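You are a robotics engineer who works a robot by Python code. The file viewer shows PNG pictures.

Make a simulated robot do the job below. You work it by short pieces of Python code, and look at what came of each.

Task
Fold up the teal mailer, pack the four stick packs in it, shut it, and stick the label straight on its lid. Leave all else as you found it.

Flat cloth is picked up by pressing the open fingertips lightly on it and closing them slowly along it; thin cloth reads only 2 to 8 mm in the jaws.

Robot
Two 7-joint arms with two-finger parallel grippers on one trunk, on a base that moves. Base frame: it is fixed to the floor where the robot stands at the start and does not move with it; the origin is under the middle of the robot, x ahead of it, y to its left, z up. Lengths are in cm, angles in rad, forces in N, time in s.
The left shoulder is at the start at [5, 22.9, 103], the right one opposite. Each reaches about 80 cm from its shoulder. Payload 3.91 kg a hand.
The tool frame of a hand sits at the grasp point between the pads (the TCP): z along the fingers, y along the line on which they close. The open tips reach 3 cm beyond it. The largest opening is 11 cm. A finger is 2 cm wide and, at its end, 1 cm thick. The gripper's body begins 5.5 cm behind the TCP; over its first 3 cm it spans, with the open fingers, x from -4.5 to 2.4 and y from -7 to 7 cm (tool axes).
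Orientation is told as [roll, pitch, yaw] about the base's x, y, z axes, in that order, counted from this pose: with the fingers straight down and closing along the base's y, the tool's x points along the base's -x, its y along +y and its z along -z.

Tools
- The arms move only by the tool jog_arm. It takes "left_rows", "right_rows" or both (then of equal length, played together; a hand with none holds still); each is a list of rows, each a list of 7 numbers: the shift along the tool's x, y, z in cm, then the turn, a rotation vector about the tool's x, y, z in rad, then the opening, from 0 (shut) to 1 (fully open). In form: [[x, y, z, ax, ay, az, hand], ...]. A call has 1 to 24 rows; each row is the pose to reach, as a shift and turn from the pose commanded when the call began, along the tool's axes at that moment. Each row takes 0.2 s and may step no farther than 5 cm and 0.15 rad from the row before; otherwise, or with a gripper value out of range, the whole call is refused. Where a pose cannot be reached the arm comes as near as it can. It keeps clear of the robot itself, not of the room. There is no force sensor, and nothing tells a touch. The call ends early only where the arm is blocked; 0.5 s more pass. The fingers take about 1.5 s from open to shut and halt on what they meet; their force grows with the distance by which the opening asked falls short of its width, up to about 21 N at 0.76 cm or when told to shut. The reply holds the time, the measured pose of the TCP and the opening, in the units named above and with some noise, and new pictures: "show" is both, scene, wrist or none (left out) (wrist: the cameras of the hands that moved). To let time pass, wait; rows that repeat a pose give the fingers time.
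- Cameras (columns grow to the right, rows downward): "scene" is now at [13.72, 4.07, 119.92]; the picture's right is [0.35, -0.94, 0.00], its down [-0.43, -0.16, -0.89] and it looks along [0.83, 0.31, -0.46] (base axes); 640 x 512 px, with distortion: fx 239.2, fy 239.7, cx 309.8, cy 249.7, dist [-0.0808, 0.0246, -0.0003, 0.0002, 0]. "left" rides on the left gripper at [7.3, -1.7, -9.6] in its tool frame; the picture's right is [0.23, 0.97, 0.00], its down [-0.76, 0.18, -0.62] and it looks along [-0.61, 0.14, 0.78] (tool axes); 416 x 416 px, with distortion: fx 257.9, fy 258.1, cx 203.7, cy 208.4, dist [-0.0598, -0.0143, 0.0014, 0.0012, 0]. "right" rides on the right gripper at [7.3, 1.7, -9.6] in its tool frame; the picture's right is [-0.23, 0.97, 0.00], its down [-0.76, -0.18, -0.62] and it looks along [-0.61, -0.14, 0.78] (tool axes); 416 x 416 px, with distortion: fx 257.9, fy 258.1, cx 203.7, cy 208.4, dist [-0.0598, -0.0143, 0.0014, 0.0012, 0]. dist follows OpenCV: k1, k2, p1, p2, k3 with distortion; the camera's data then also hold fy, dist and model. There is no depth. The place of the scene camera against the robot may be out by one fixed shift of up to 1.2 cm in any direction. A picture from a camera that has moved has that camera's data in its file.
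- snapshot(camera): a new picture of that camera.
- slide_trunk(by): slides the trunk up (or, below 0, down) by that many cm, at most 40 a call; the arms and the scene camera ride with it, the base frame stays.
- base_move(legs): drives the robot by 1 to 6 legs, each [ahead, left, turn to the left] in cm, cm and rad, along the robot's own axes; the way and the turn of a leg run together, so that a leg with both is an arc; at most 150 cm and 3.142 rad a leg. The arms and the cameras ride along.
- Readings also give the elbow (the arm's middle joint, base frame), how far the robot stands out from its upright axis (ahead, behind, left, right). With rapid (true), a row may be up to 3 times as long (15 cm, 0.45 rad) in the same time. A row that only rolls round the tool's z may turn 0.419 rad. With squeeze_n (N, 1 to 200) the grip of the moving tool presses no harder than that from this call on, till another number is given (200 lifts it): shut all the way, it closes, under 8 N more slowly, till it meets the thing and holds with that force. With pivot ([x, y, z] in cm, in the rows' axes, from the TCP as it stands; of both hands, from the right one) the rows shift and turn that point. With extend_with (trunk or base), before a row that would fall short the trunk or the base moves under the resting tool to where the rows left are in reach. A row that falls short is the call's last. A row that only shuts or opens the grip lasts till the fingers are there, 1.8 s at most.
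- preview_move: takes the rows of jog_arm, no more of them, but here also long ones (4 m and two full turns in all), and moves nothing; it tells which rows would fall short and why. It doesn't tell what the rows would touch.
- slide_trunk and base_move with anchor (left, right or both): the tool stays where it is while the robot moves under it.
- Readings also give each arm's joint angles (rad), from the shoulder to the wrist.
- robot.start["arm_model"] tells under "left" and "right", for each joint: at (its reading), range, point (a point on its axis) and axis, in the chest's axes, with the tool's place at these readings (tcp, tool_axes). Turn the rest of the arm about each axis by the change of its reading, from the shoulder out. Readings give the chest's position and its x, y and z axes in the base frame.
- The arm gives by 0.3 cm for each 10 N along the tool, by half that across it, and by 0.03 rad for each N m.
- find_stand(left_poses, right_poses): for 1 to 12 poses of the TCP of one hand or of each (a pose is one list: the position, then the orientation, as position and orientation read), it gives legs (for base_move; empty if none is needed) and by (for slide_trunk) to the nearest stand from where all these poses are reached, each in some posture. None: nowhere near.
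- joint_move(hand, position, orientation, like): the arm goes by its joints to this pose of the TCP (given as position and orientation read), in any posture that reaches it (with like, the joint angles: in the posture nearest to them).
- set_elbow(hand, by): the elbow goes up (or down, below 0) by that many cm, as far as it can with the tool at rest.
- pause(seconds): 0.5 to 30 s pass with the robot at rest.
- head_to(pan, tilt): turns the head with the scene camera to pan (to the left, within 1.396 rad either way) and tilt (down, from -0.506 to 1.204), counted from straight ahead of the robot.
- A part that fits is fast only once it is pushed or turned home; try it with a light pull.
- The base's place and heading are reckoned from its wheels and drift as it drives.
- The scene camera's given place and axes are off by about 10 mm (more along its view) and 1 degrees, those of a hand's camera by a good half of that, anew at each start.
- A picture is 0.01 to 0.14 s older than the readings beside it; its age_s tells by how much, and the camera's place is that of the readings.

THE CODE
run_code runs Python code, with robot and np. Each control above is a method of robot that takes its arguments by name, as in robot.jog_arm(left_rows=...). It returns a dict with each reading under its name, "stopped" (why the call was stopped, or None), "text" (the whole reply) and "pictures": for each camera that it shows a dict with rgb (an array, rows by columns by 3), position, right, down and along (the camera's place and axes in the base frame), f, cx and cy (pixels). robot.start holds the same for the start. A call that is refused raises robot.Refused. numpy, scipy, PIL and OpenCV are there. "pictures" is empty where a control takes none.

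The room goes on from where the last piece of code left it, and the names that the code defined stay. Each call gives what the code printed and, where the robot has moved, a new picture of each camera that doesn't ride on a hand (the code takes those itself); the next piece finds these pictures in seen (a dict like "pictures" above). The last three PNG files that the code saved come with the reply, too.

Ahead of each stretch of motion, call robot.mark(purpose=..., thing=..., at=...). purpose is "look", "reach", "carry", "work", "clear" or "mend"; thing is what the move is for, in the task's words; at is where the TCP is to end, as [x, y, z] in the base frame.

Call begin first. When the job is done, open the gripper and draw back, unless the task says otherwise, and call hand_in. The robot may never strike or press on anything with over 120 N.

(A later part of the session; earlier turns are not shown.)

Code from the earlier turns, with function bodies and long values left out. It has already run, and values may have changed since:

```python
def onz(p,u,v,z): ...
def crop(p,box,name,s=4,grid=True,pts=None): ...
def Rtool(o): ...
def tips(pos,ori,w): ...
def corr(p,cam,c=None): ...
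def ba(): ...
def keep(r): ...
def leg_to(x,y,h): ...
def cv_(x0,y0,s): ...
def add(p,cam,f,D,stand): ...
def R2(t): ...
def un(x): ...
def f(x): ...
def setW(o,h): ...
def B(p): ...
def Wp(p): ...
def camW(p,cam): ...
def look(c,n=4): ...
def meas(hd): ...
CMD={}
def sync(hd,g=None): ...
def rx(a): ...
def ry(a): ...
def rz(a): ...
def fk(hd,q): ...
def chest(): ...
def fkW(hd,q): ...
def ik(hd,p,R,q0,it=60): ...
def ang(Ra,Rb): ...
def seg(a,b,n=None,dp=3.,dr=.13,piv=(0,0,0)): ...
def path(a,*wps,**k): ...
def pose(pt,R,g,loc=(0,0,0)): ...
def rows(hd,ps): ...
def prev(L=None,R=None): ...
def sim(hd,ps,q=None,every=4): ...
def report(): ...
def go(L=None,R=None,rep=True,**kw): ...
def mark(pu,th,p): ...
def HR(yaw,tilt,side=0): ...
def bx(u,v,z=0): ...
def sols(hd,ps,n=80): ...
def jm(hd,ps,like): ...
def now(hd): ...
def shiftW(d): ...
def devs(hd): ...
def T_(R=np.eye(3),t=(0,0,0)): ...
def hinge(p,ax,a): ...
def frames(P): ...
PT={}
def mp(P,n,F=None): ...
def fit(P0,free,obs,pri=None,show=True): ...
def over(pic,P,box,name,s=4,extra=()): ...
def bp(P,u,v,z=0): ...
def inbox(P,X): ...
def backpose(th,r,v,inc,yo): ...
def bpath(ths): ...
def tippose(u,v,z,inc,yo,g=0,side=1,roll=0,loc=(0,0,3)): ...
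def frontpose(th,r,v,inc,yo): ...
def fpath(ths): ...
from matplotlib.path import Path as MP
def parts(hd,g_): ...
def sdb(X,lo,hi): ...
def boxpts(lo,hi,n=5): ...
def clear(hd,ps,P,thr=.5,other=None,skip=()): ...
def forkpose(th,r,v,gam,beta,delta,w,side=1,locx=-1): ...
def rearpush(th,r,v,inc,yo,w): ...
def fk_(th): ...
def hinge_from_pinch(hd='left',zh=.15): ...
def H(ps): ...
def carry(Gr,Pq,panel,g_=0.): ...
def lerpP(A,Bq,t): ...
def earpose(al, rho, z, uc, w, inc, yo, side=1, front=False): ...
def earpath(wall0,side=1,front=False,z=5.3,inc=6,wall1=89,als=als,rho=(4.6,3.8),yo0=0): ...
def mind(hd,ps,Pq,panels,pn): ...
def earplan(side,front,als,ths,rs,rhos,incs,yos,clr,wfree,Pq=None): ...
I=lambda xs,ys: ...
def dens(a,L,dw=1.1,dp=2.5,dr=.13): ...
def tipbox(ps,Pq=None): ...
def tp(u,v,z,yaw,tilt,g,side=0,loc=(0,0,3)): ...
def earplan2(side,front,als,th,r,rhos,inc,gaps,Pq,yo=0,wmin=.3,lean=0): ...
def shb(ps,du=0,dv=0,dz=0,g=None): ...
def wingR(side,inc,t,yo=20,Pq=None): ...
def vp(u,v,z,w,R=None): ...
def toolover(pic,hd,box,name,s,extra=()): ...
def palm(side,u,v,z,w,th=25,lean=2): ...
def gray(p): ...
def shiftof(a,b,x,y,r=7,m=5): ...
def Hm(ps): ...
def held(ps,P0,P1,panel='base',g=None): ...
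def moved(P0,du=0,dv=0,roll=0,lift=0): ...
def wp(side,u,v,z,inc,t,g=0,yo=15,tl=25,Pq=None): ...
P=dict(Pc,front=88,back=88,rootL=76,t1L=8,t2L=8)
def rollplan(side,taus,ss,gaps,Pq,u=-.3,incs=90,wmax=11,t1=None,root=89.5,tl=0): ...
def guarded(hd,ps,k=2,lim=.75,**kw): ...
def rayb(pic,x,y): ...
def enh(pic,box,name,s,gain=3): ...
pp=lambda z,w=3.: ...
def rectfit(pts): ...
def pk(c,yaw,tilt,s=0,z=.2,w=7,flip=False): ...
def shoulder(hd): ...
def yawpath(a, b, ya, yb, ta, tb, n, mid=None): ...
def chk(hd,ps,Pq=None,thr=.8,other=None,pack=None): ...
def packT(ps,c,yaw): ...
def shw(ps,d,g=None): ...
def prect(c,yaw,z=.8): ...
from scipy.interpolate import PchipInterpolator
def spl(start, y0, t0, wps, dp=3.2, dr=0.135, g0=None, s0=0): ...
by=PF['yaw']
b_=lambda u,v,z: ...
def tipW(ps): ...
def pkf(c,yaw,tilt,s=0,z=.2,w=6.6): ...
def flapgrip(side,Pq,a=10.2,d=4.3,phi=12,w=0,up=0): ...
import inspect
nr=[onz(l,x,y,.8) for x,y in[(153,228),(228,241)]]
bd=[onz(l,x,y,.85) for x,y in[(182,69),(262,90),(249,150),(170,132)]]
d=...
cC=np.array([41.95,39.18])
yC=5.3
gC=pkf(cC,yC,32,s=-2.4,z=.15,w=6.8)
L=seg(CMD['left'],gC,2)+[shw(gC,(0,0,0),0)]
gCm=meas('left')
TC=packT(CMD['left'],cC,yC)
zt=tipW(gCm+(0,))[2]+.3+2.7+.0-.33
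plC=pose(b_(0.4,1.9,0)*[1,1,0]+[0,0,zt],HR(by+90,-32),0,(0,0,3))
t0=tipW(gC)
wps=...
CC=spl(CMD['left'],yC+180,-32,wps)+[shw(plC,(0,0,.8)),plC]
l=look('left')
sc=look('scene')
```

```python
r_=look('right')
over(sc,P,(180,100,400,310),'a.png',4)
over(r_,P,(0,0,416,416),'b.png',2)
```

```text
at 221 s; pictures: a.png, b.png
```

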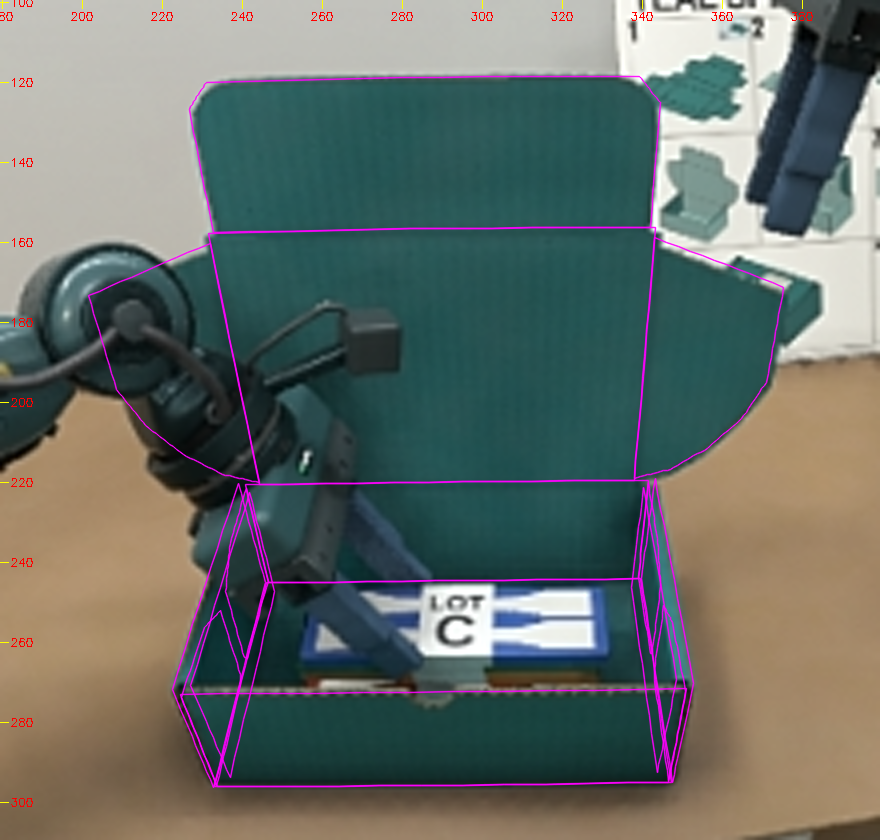

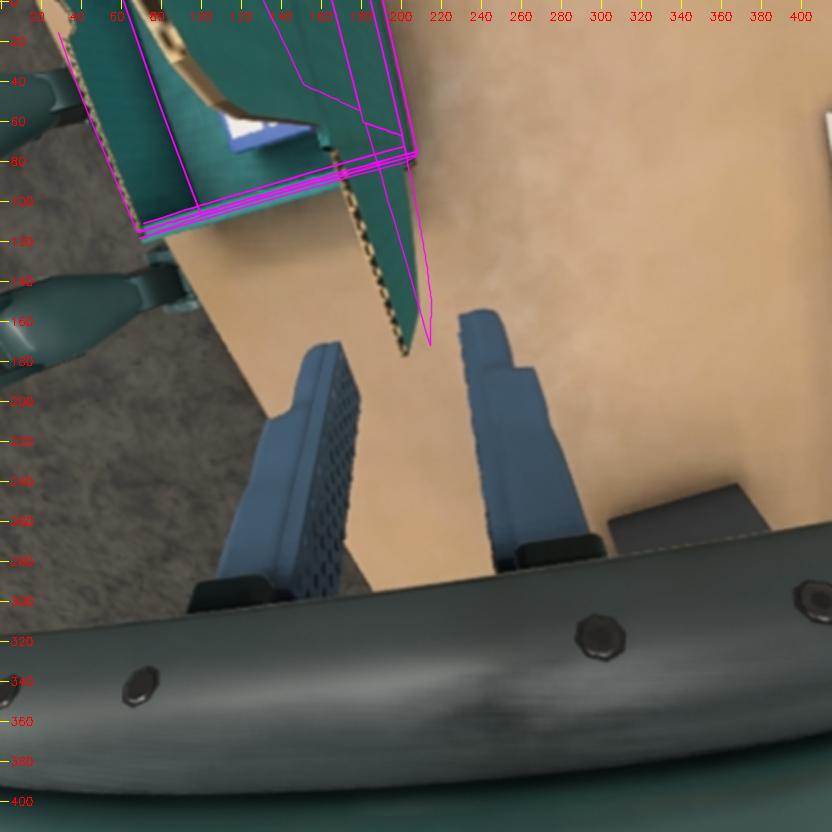

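```python
crop(r_,(40,0,260,200),'a.png',5)
crop(sc,(320,110,390,230),'b.png',8)
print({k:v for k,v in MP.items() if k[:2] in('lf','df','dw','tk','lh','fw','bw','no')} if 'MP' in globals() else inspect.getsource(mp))
```

```text
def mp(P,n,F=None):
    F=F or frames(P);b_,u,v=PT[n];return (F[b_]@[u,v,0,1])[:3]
at 221 s; pictures: a.png, b.png
```

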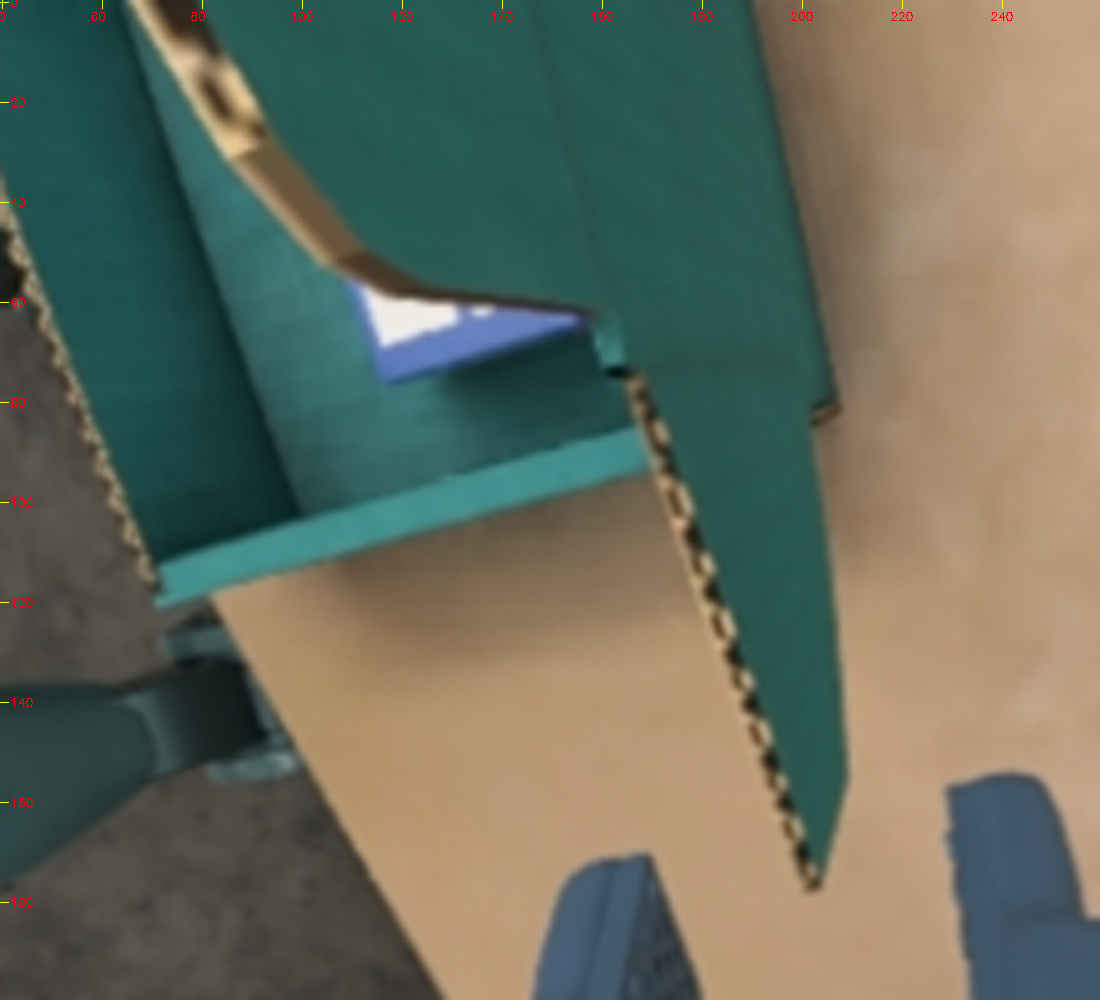

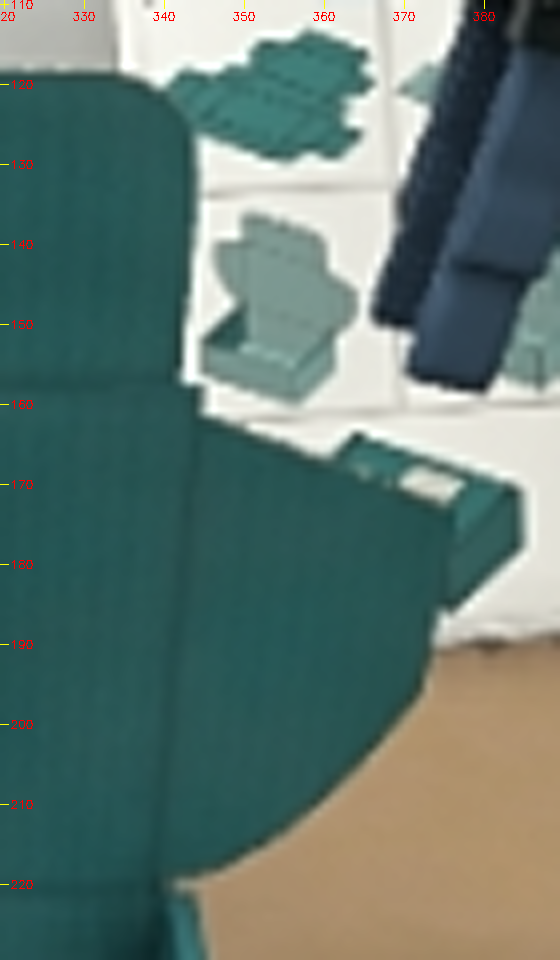

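```python
print({k:v for k,v in PT.items() if k[:2] in('lf','df','dw','tk','lh','fw','bw','no')})
PT['drR']=('lid',15.45+14.25,-11.15);PT['drL']=('lid',15.45+14.25,11.15);PT['trR']=('lid',30.2,-10.7);PT['trL']=('lid',30.2,10.7)
PT['d2R']=('dustR',15.45+11.7,-17.8);PT['d2L']=('dustL',15.45+11.7,17.8)
idc=lambda x,y:np.array([x,y],float)
P2=fit(P,['x','y','lid'],[(r_,idc,{'d2R':(202.5,176.5),'drR':(166,74.5),'trR':(158.5,63),'fwR':(70.5,119)}),(sc,idc,{'d2R':(376,173),'drR':(345,161.5),'trR':(342.3,157.2)})],pri={'x':.3,'y':.3})
```

```text
{'fwL': ('front', -15.41, 11.8), 'lhL': ('back', 15.45, 11.08), 'bwL': ('back', 15.45, 11.8), 'lfL': ('lid', 30.1, 10.86), 'dwL': ('dustL', 21.78, 17.75), 'dfL': ('dustL', 27.16, 17.8), 'tkL': ('tuck', 36.8, 10.4), 'fwR': ('front', -15.41, -11.8), 'lhR': ('back', 15.45, -11.08), 'bwR': ('back', 15.45, -11.8), 'lfR': ('lid', 30.1, -10.86), 'dwR': ('dustR', 21.78, -17.75), 'dfR': ('dustR', 27.16, -17.8), 'tkR': ('tuck', 36.8, -10.4), 'notch': ('front', -14.3, 0)}
{'x': '13.30±0.22', 'y': '-3.11±0.07', 'lid': '2.33±0.96'}
res [ 0.4 -0.2 -0.6 -0.7  0.4  0.2 -0.6 -1.3  0.8  0.1  0.3 -0.6  0.9  1.2]
at 221 s; pictures: none, as the robot has not moved
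```

```python
P=dict(P,x=13.28,y=-3.1,lid=2.0);PF=dict(P)
hL=flapgrip(1,P,w=3,up=4.5);gL=flapgrip(1,P,w=3);gR=flapgrip(-1,P,w=3)
print(np.degrees(ang(hL[1],HR(by+90,-12))),tipbox(hL),tipbox(gL),tipbox(gR))
o=shw(plC,(0,0,.4),6.4/11)
wps=[(b_(0.2,2.8,7.0),by+90,-31,6.4),(b_(-.8,6.,13.5),by+90,-27,5.5),(b_(-.5,12.,20),by+90,-20,4.),(b_(3,15.5,23.5),by+90,-14,3.2),(tipW(hL),by+90,-12,3)]
RL=[o]+spl(o,by+90,-32,wps);RL[-1]=hL
print(len(RL),chk('left',RL,P,1.0,other=[CMD['right']]));qL=sim('left',RL)
def foldpath(P0,keys,n):
    K=np.array(keys,float);s=np.r_[0,np.cumsum(np.maximum(np.abs(np.diff(K[:,:2],axis=0))@[1,1]*.8,1))];f=PchipInterpolator(s,K)
    return [dict(moved(P0,du=y[2]),lid=y[0],dustL=y[1],dustR=y[1]) for y in f(np.linspace(0,s[-1],n+1)[1:])]
PP=foldpath(P,[(2,0,0),(2,45,1.5),(8,88,4),(16,96,5.5),(30,96,7.5),(50,96,9)],24)
FL=[flapgrip(1,p) for p in PP];FR=[flapgrip(-1,p) for p in PP]
for i,p in enumerate(PP):
    for hd,a,b in(('left',FL[i],FR[i]),('right',FR[i],FL[i])):
        c=clear(hd,a,p,.8,other=b,skip=('dustL','dustR'))
        if c: print(i,hd,c)
print([ (round(p['lid']),round(p['dustL'])) for p in PP])
sim('left',[gL]+FL,qL);sim('right',[gR]+FR);
```

```text
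0.5000000000000062 [ 7.87 16.19 22.25] [ 7.91 15.25 17.85] [  7.91 -15.25  17.85]
11 0
0 err 0.000 [ 1.21  0.62 -1.25  1.51 -1.48  1.25 -0.79] elb [-2. 34. 20.] wr [16. 10. 22.]
4 err 0.000 [ 1.43  0.71 -1.19  1.59 -1.38  1.52 -0.7 ] elb [-2. 37. 26.] wr [15. 13. 35.]
8 err 0.000 [ 1.68  0.68 -1.23  1.32 -1.37  1.82 -0.85] elb [-2. 36. 32.] wr [19. 17. 44.]
10 err 0.000 [ 1.72  0.51 -1.29  0.96 -1.48  1.83 -1.07] elb [ 0. 31. 34.] wr [24. 16. 44.]
[(2, 6), (2, 13), (2, 19), (2, 25), (2, 31), (2, 36), (2, 42), (2, 48), (2, 54), (3, 59), (3, 65), (4, 71), (5, 76), (6, 81), (7, 85), (9, 89), (11, 93), (15, 96), (19, 96), (26, 96), (32, 96), (38, 96), (44, 96), (50, 96)]
0 err 0.000 [ 1.63  0.53 -1.28  1.04 -1.51  1.76 -1.03] elb [ 0. 31. 31.] wr [24. 15. 40.]
4 err 0.000 [ 1.61  0.61 -1.27  1.24 -1.55  1.7  -0.5 ] elb [-1. 34. 30.] wr [21. 15. 40.]
8 err 0.000 [ 1.61  0.62 -1.28  1.36 -1.61  1.67 -0.01] elb [-1. 34. 30.] wr [19. 13. 40.]
12 err 0.000 [ 1.61  0.61 -1.3   1.45 -1.7   1.65  0.48] elb [-1. 34. 30.] wr [17. 10. 39.]
16 err 0.000 [ 1.61  0.58 -1.33  1.52 -1.82  1.63  0.88] elb [-0. 33. 30.] wr [15.  8. 38.]
20 err 0.000 [ 1.53  0.68 -1.38  1.8  -2.14  1.47  1.2 ] elb [-1. 36. 28.] wr [ 9.  8. 33.]
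24 err 0.000 [ 1.36  0.78 -1.56  2.06 -2.81  1.31  1.57] elb [-3. 38. 24.] wr [ 3.  9. 22.]
0 err 0.000 [ 1.64  0.34 -1.3   1.01 -1.51  1.71 -0.86] elb [ -8. -36.  31.] wr [ 18. -24.  40.]
4 err 0.000 [ 1.63  0.4  -1.3   1.21 -1.56  1.66 -0.32] elb [ -9. -38.  31.] wr [ 15. -23.  40.]
8 err 0.000 [ 1.64  0.4  -1.33  1.3  -1.62  1.64  0.16] elb [ -9. -38.  31.] wr [ 13. -20.  40.]
12 err 0.000 [ 1.65  0.37 -1.36  1.36 -1.71  1.63  0.64] elb [ -9. -37.  32.] wr [ 12. -17.  39.]
16 err 0.000 [ 1.66  0.32 -1.39  1.39 -1.82  1.62  1.04] elb [ -8. -36.  32.] wr [ 11. -14.  38.]
20 err 0.000 [ 1.61  0.39 -1.48  1.67 -2.13  1.5   1.38] elb [ -9. -38.  30.] wr [  6. -12.  33.]
24 err 0.000 [ 1.52  0.44 -1.73  1.91 -2.74  1.45  1.77] elb [-10. -39.  27.] wr [ -1. -11.  22.]
at 221 s; pictures: none, as the robot has not moved
```

```python
print([j['range'] for j in robot.start['arm_model']['left']['joints']] if 'joints' in robot.start['arm_model']['left'] else robot.start['arm_model']['left'])
mark('reach','left dust flap of the mailer',gL[0]);go(L=RL)
l=look('left');sc=look('scene');r_=look('right')
over(l,P,(0,0,416,416),'a.png',2);crop(sc,(180,100,400,310),'b.png',4)
```

```text
{'at': [-0.40596, 2.2869, 0.56845, 1.605, 2.21971, -1.59017, 0.38903], 'range': [[-1.15192, 2.96706], [-0.40143, 2.56563], [-2.56563, 2.56563], [0.03491, 2.51327], [-2.86234, 2.86234], [-2.00713, 2.00713], [-3.00197, 3.00197]], 'point': [[5.0, 16.46, 0.0], [5.0, 22.9, 0.0], [7.41, 29.92, 5.61], [14.91, 45.58, 18.78], [24.37, 43.42, 20.17], [43.24, 35.69, 20.57], [43.24, 35.69, 15.07]], 'axis': [[0.0, -1.0, 0.0], [0.9187, 0.0, -0.3949], [-0.2592, -0.7543, -0.6031], [0.2435, 0.5533, -0.7966], [-0.9252, 0.379, -0.0196], [-0.3791, -0.9254, 0.0], [-0.0002, 0.0001, 1.0]], 'slides': [False, False, False, False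, False, False, False], 'tcp': [43.25, 35.69, 1.57], 'tool_axes': [[-1.0, -0.0002, -0.0002], [-0.0002, 1.0, -0.0001], [0.0002, -0.0001, -1.0]]}
left tcp [23.54 11.85 25.7 ] dev [-0.26 -0.33  0.32] rot [ 0.23  0.18 -0.51] w 3.02 q [1.717, 0.503, -1.269, 0.972, -1.487, 1.848, -1.054] elb [ 0. 31. 33.]
right tcp [ 19.22 -21.44  26.03] dev [-0.21 -0.26  0.19] rot [-0.19  0.24 -0.15] w 3.0 q [1.766, 0.23, -1.332, 0.728, -1.438, 1.848, -0.983] elb [ -8. -33.  35.]
clock 224.3 chest [-37.67   0.14  28.71]
at 224 s; pictures: scene, a.png, b.png
```

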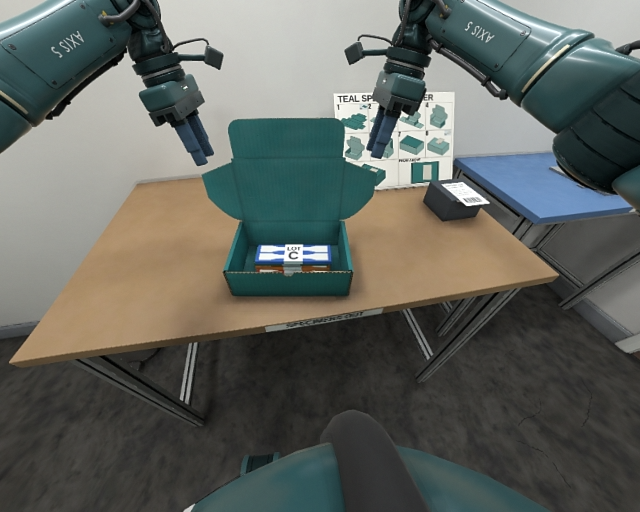

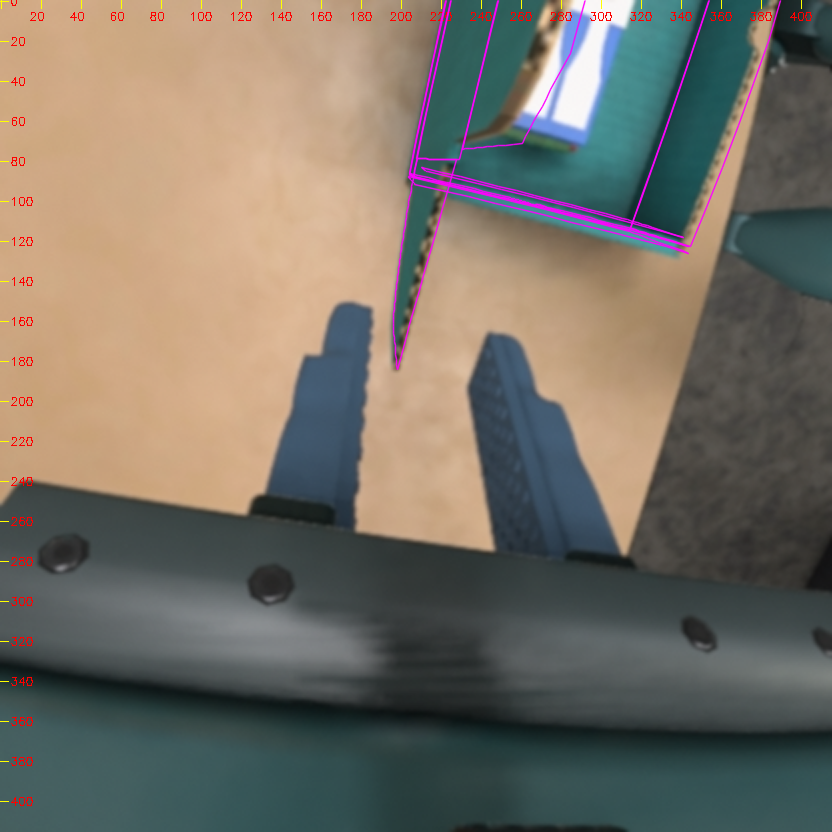

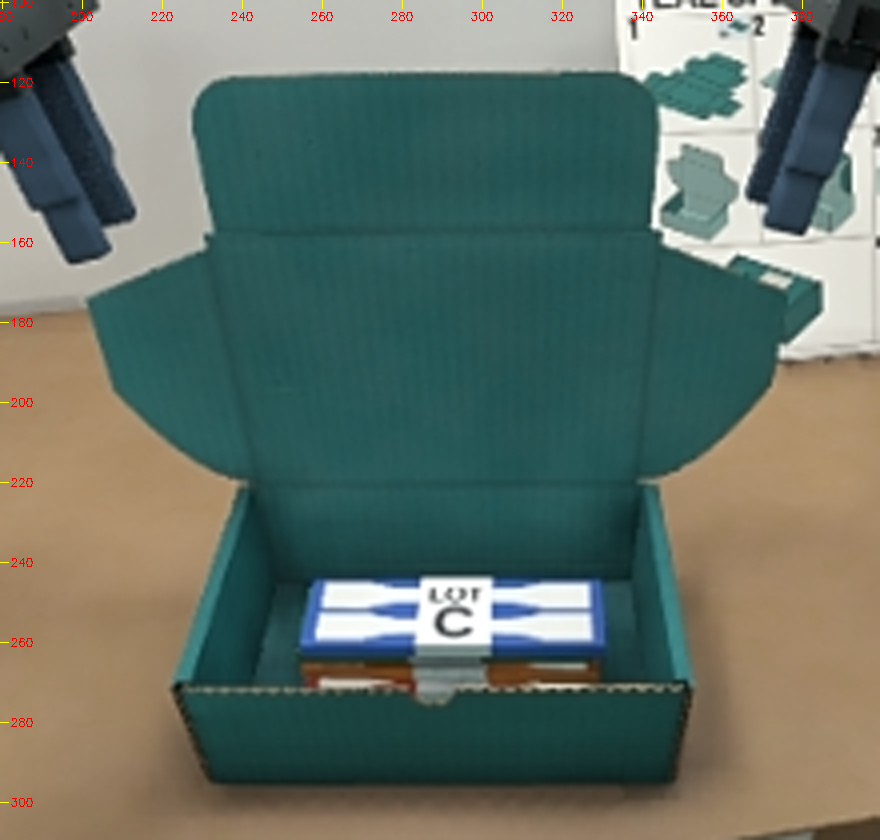

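```python
OFF={'left':np.array([.24,.28,-.3]),'right':np.array([.21,.26,-.23])}
def co(hd,L): return [shw(a,OFF[hd]) for a in L]
L=co('left',seg(hL,gL,3));R=co('right',seg(CMD['right'],gR,3))
L[-1]=shw(L[-1],(0,0,0),1.6/11);R[-1]=shw(R[-1],(0,0,0),1.6/11)
L.append(shw(L[-1],(0,0,0),0));R.append(shw(R[-1],(0,0,0),0))
mark('reach','dust flaps of the mailer',gL[0]);go(L=L,R=R,squeeze_n=12)
l=look('left');sc=look('scene');r_=look('right')
over(l,P,(0,0,416,416),'a.png',2);over(r_,P,(0,0,416,416),'b.png',2);over(sc,P,(180,100,400,310),'c.png',4)
```

```text
left tcp [23.76 11.39 20.97] dev [-0.16 -0.14  0.29] rot [ 0.34  0.16 -0.56] w 0.25 q [1.632, 0.524, -1.285, 1.037, -1.51, 1.765, -1.04] elb [ 1. 31. 31.]
right tcp [ 18.55 -20.    20.87] dev [-0.09 -0.2   0.12] rot [-0.11  0.18 -0.15] w 0.24 q [1.658, 0.34, -1.344, 1.018, -1.478, 1.695, -0.853] elb [ -8. -36.  32.]
clock 226.5 chest [-37.67   0.15  28.71]
at 227 s; pictures: scene, a.png, b.png, c.png
```

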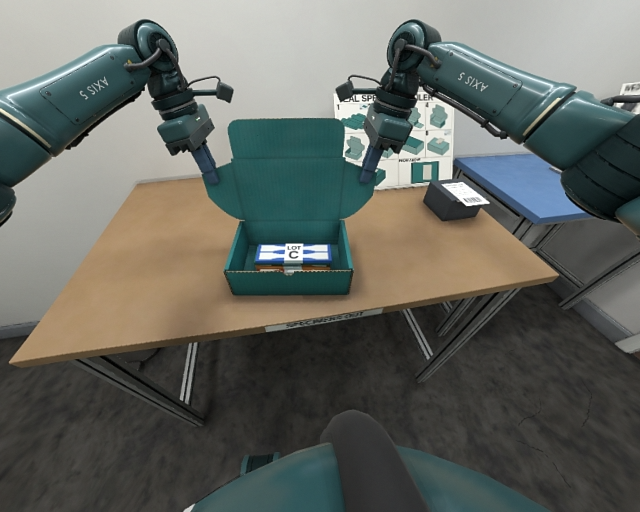

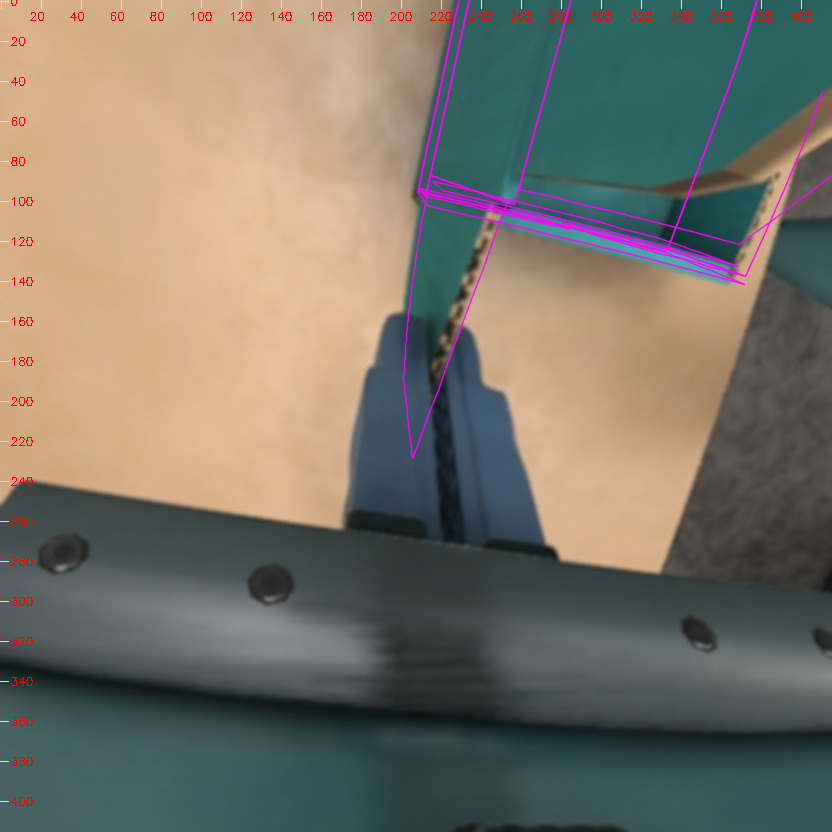

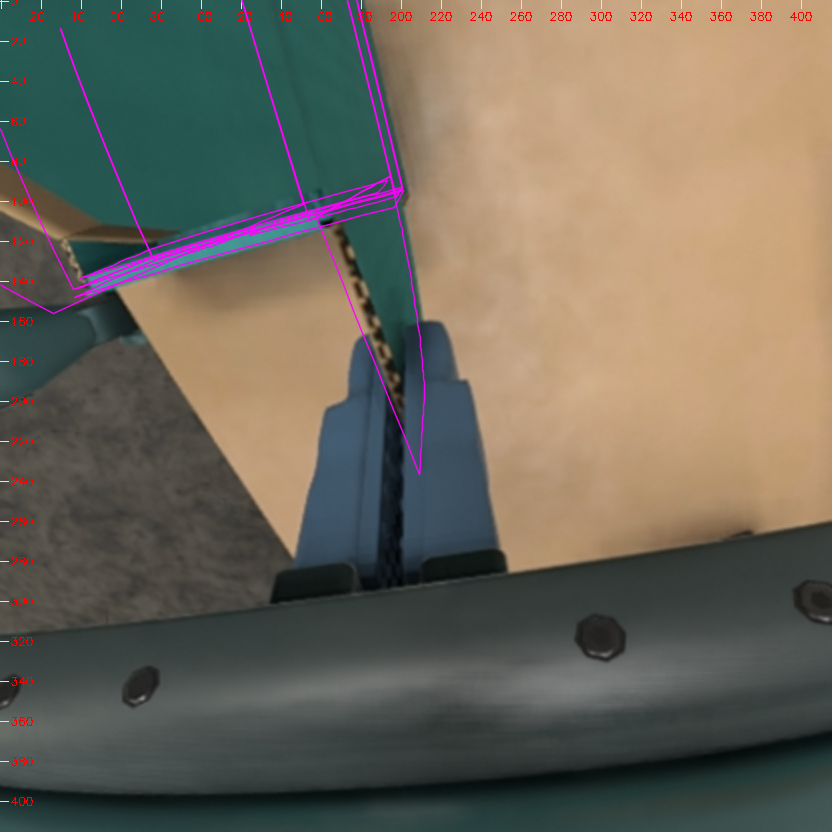

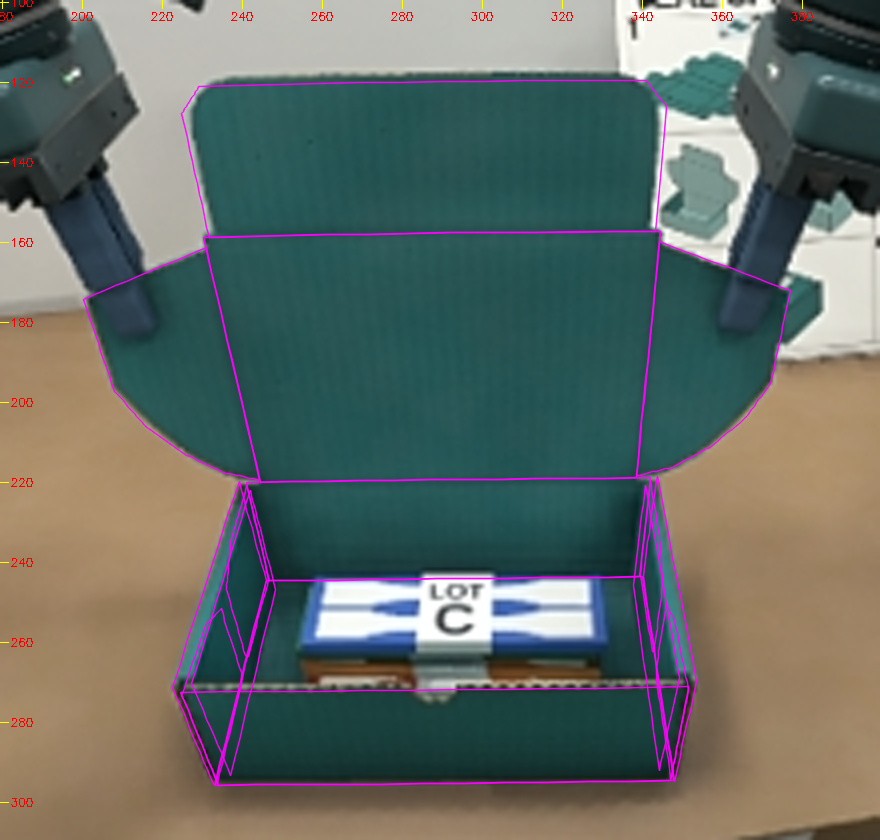

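```python
PP=foldpath(P,[(2,0,0),(2,45,1.5),(8,88,4),(16,95,5.5),(30,95,7.5),(47,95,9)],24)
FL=co('left',[flapgrip(1,p) for p in PP]);FR=co('right',[flapgrip(-1,p) for p in PP])
k=18;print(PP[k-1]['lid'],PP[k-1]['dustL'])
mark('work','dust flaps of the mailer',FL[k-1][0]);go(L=FL[:k],R=FR[:k])
Pc=PP[k-1]
l=look('left');sc=look('scene');r_=look('right')
over(l,Pc,(0,0,416,416),'a.png',2);over(r_,Pc,(0,0,416,416),'b.png',2);over(sc,Pc,(190,90,390,290),'c.png',4)
```

```text
13.270300837954286 94.22429140060026
left tcp [20.53  6.53 19.71] dev [-0.22 -0.18  0.31] rot [ 0.4   0.09 -0.43] w 0.25 q [1.607, 0.607, -1.372, 1.604, -1.885, 1.573, 1.023] elb [-0. 33. 30.]
right tcp [ 17.21 -14.27  19.46] dev [-0.01 -0.07 -0.01] rot [-0.04  0.38 -0.34] w 0.24 q [1.682, 0.335, -1.477, 1.466, -1.855, 1.555, 1.201] elb [ -8. -37.  33.]
clock 230.6 chest [-37.7    0.05  29.16]
at 231 s; pictures: scene, a.png, b.png, c.png
```

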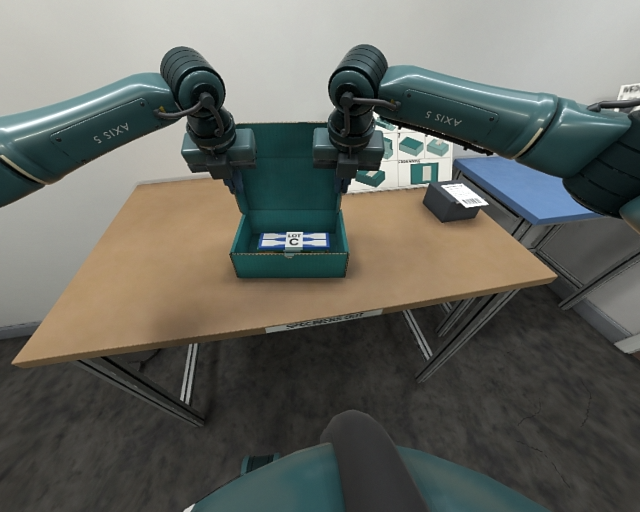

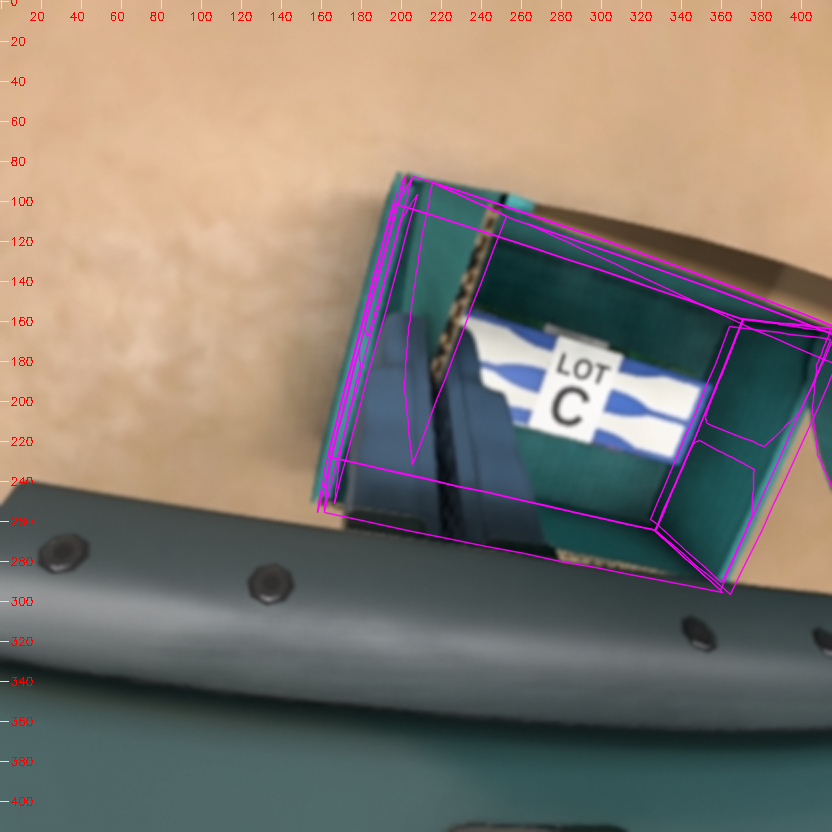

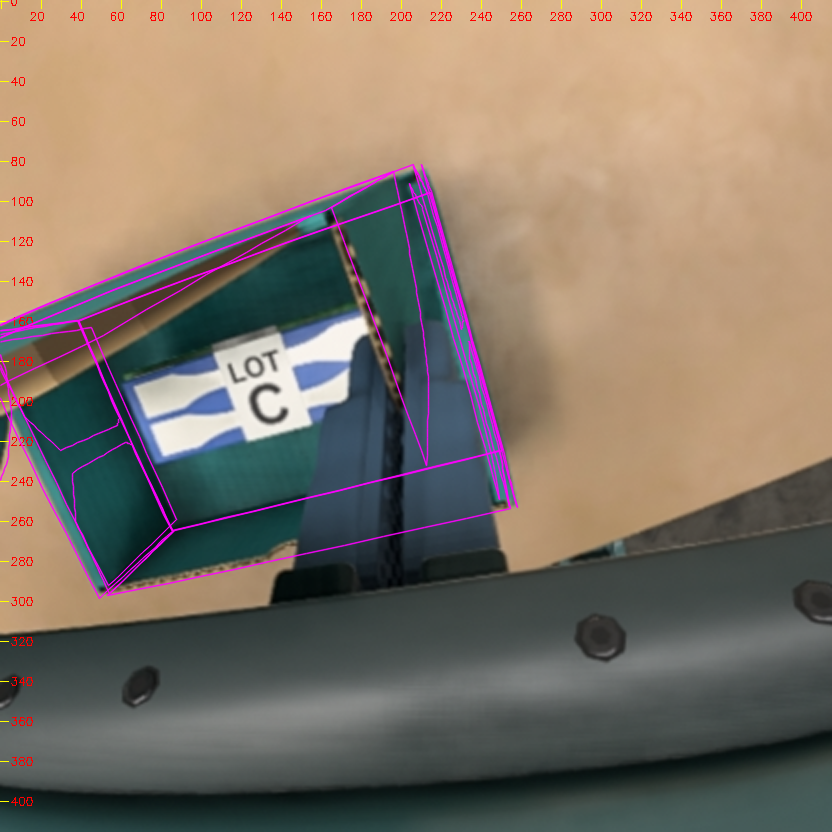

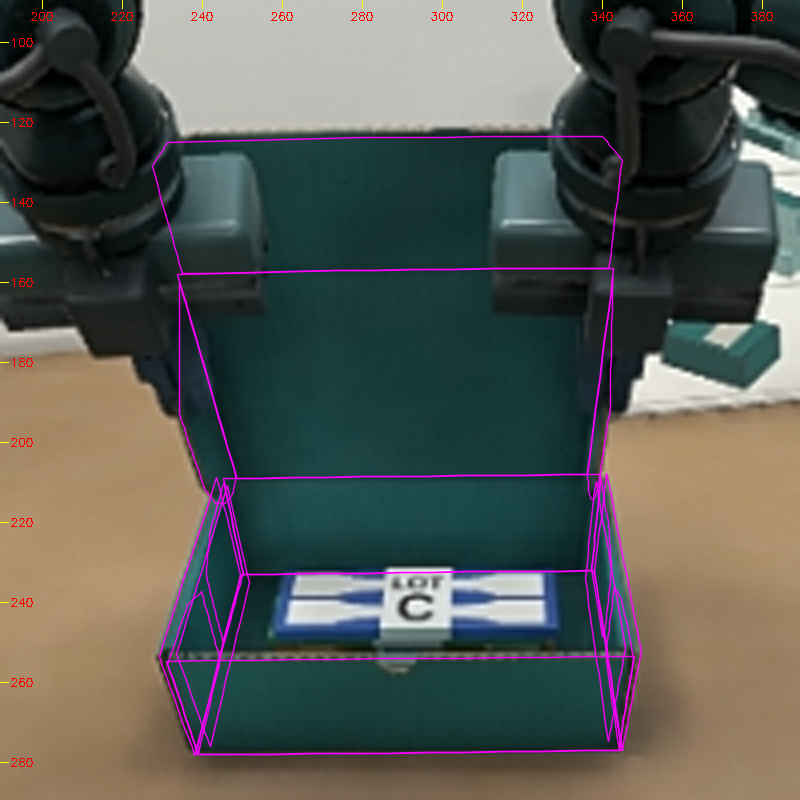

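```python
crop(l,(160,70,280,190),'a.png',8);crop(r_,(150,70,270,190),'b.png',8);crop(sc,(220,180,360,240),'c.png',8)
```

```text
at 231 s; pictures: a.png, b.png, c.png
```

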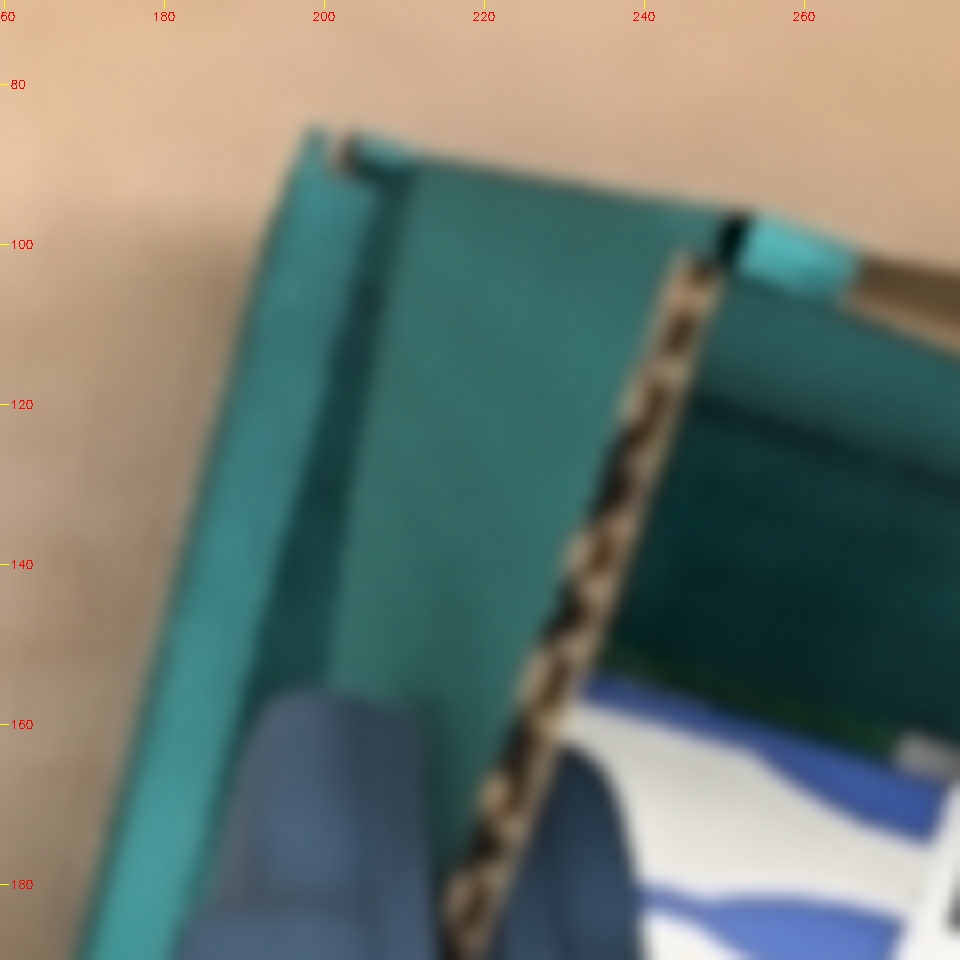

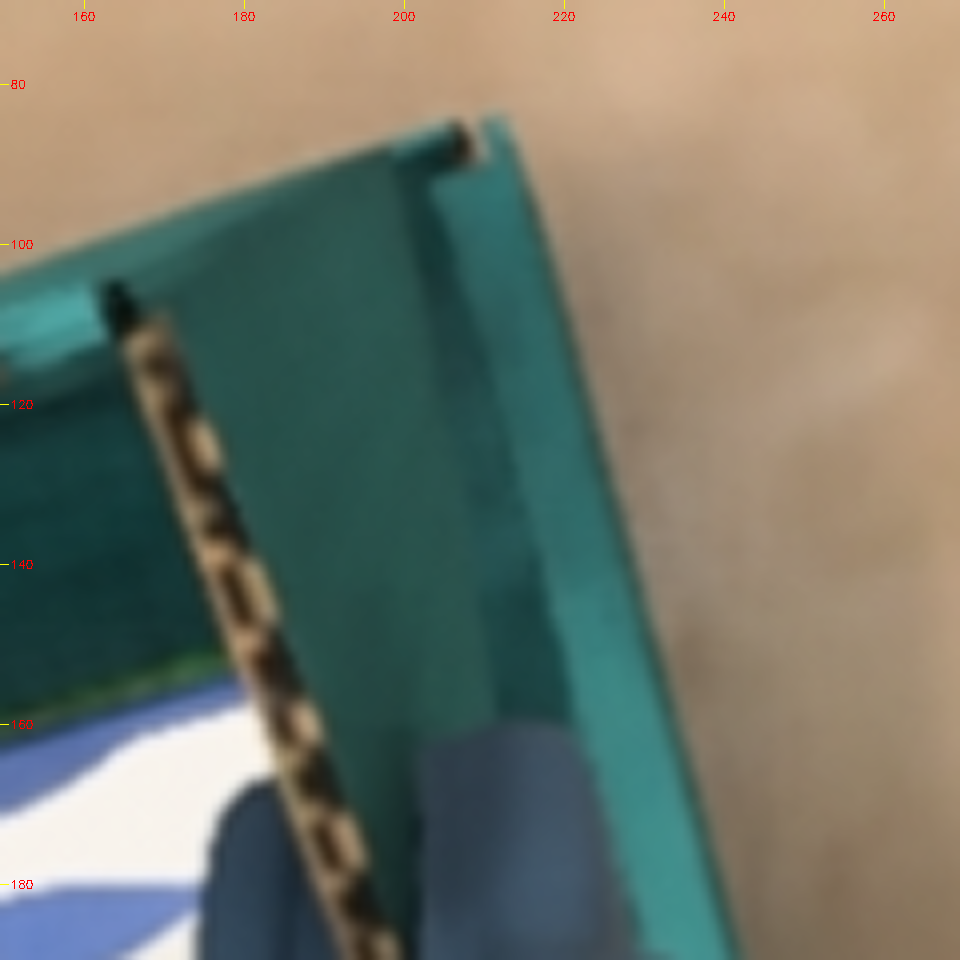

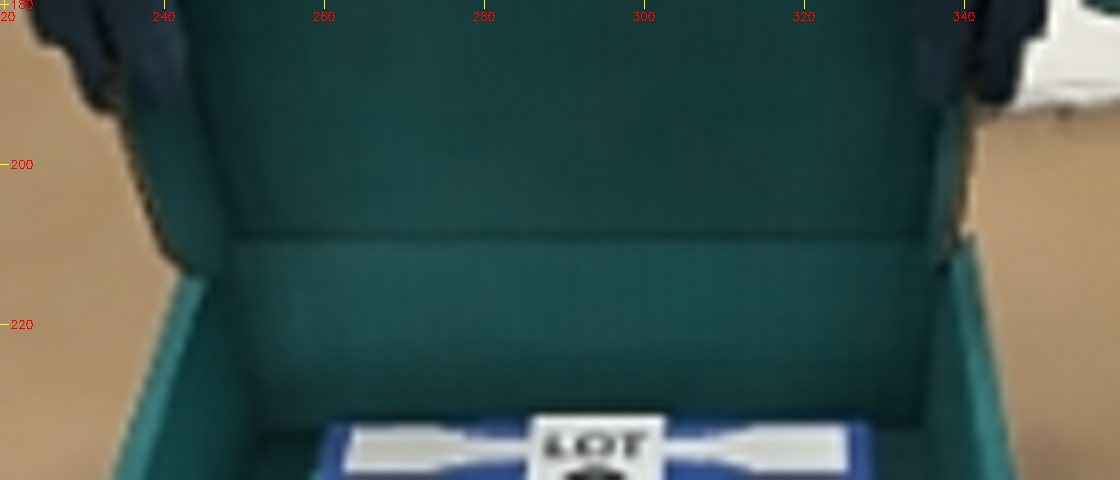

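```python
mark('work','lid of the mailer',FL[-1][0]);go(L=FL[k:],R=FR[k:])
Pc=PP[-1]
l=look('left');sc=look('scene');r_=look('right')
over(l,Pc,(0,0,416,416),'a.png',2);over(r_,Pc,(0,0,416,416),'b.png',2);over(sc,Pc,(190,90,390,290),'c.png',4)
```

```text
left tcp [19.09  6.66 13.58] dev [-0.31 -0.2   0.32] rot [ 0.21 -0.42 -0.05] w 0.25 q [1.368, 0.778, -1.52, 2.044, -2.735, 1.318, 1.496] elb [-3. 38. 24.]
right tcp [ 15.82 -14.14  13.6 ] dev [-0.07 -0.23  0.27] rot [-0.13 -0.28 -0.2 ] w 0.24 q [1.546, 0.436, -1.719, 1.895, -2.662, 1.433, 1.726] elb [-10. -39.  28.]
clock 232.2 chest [-37.71   0.07  29.16]
at 232 s; pictures: scene, a.png, b.png, c.png
```

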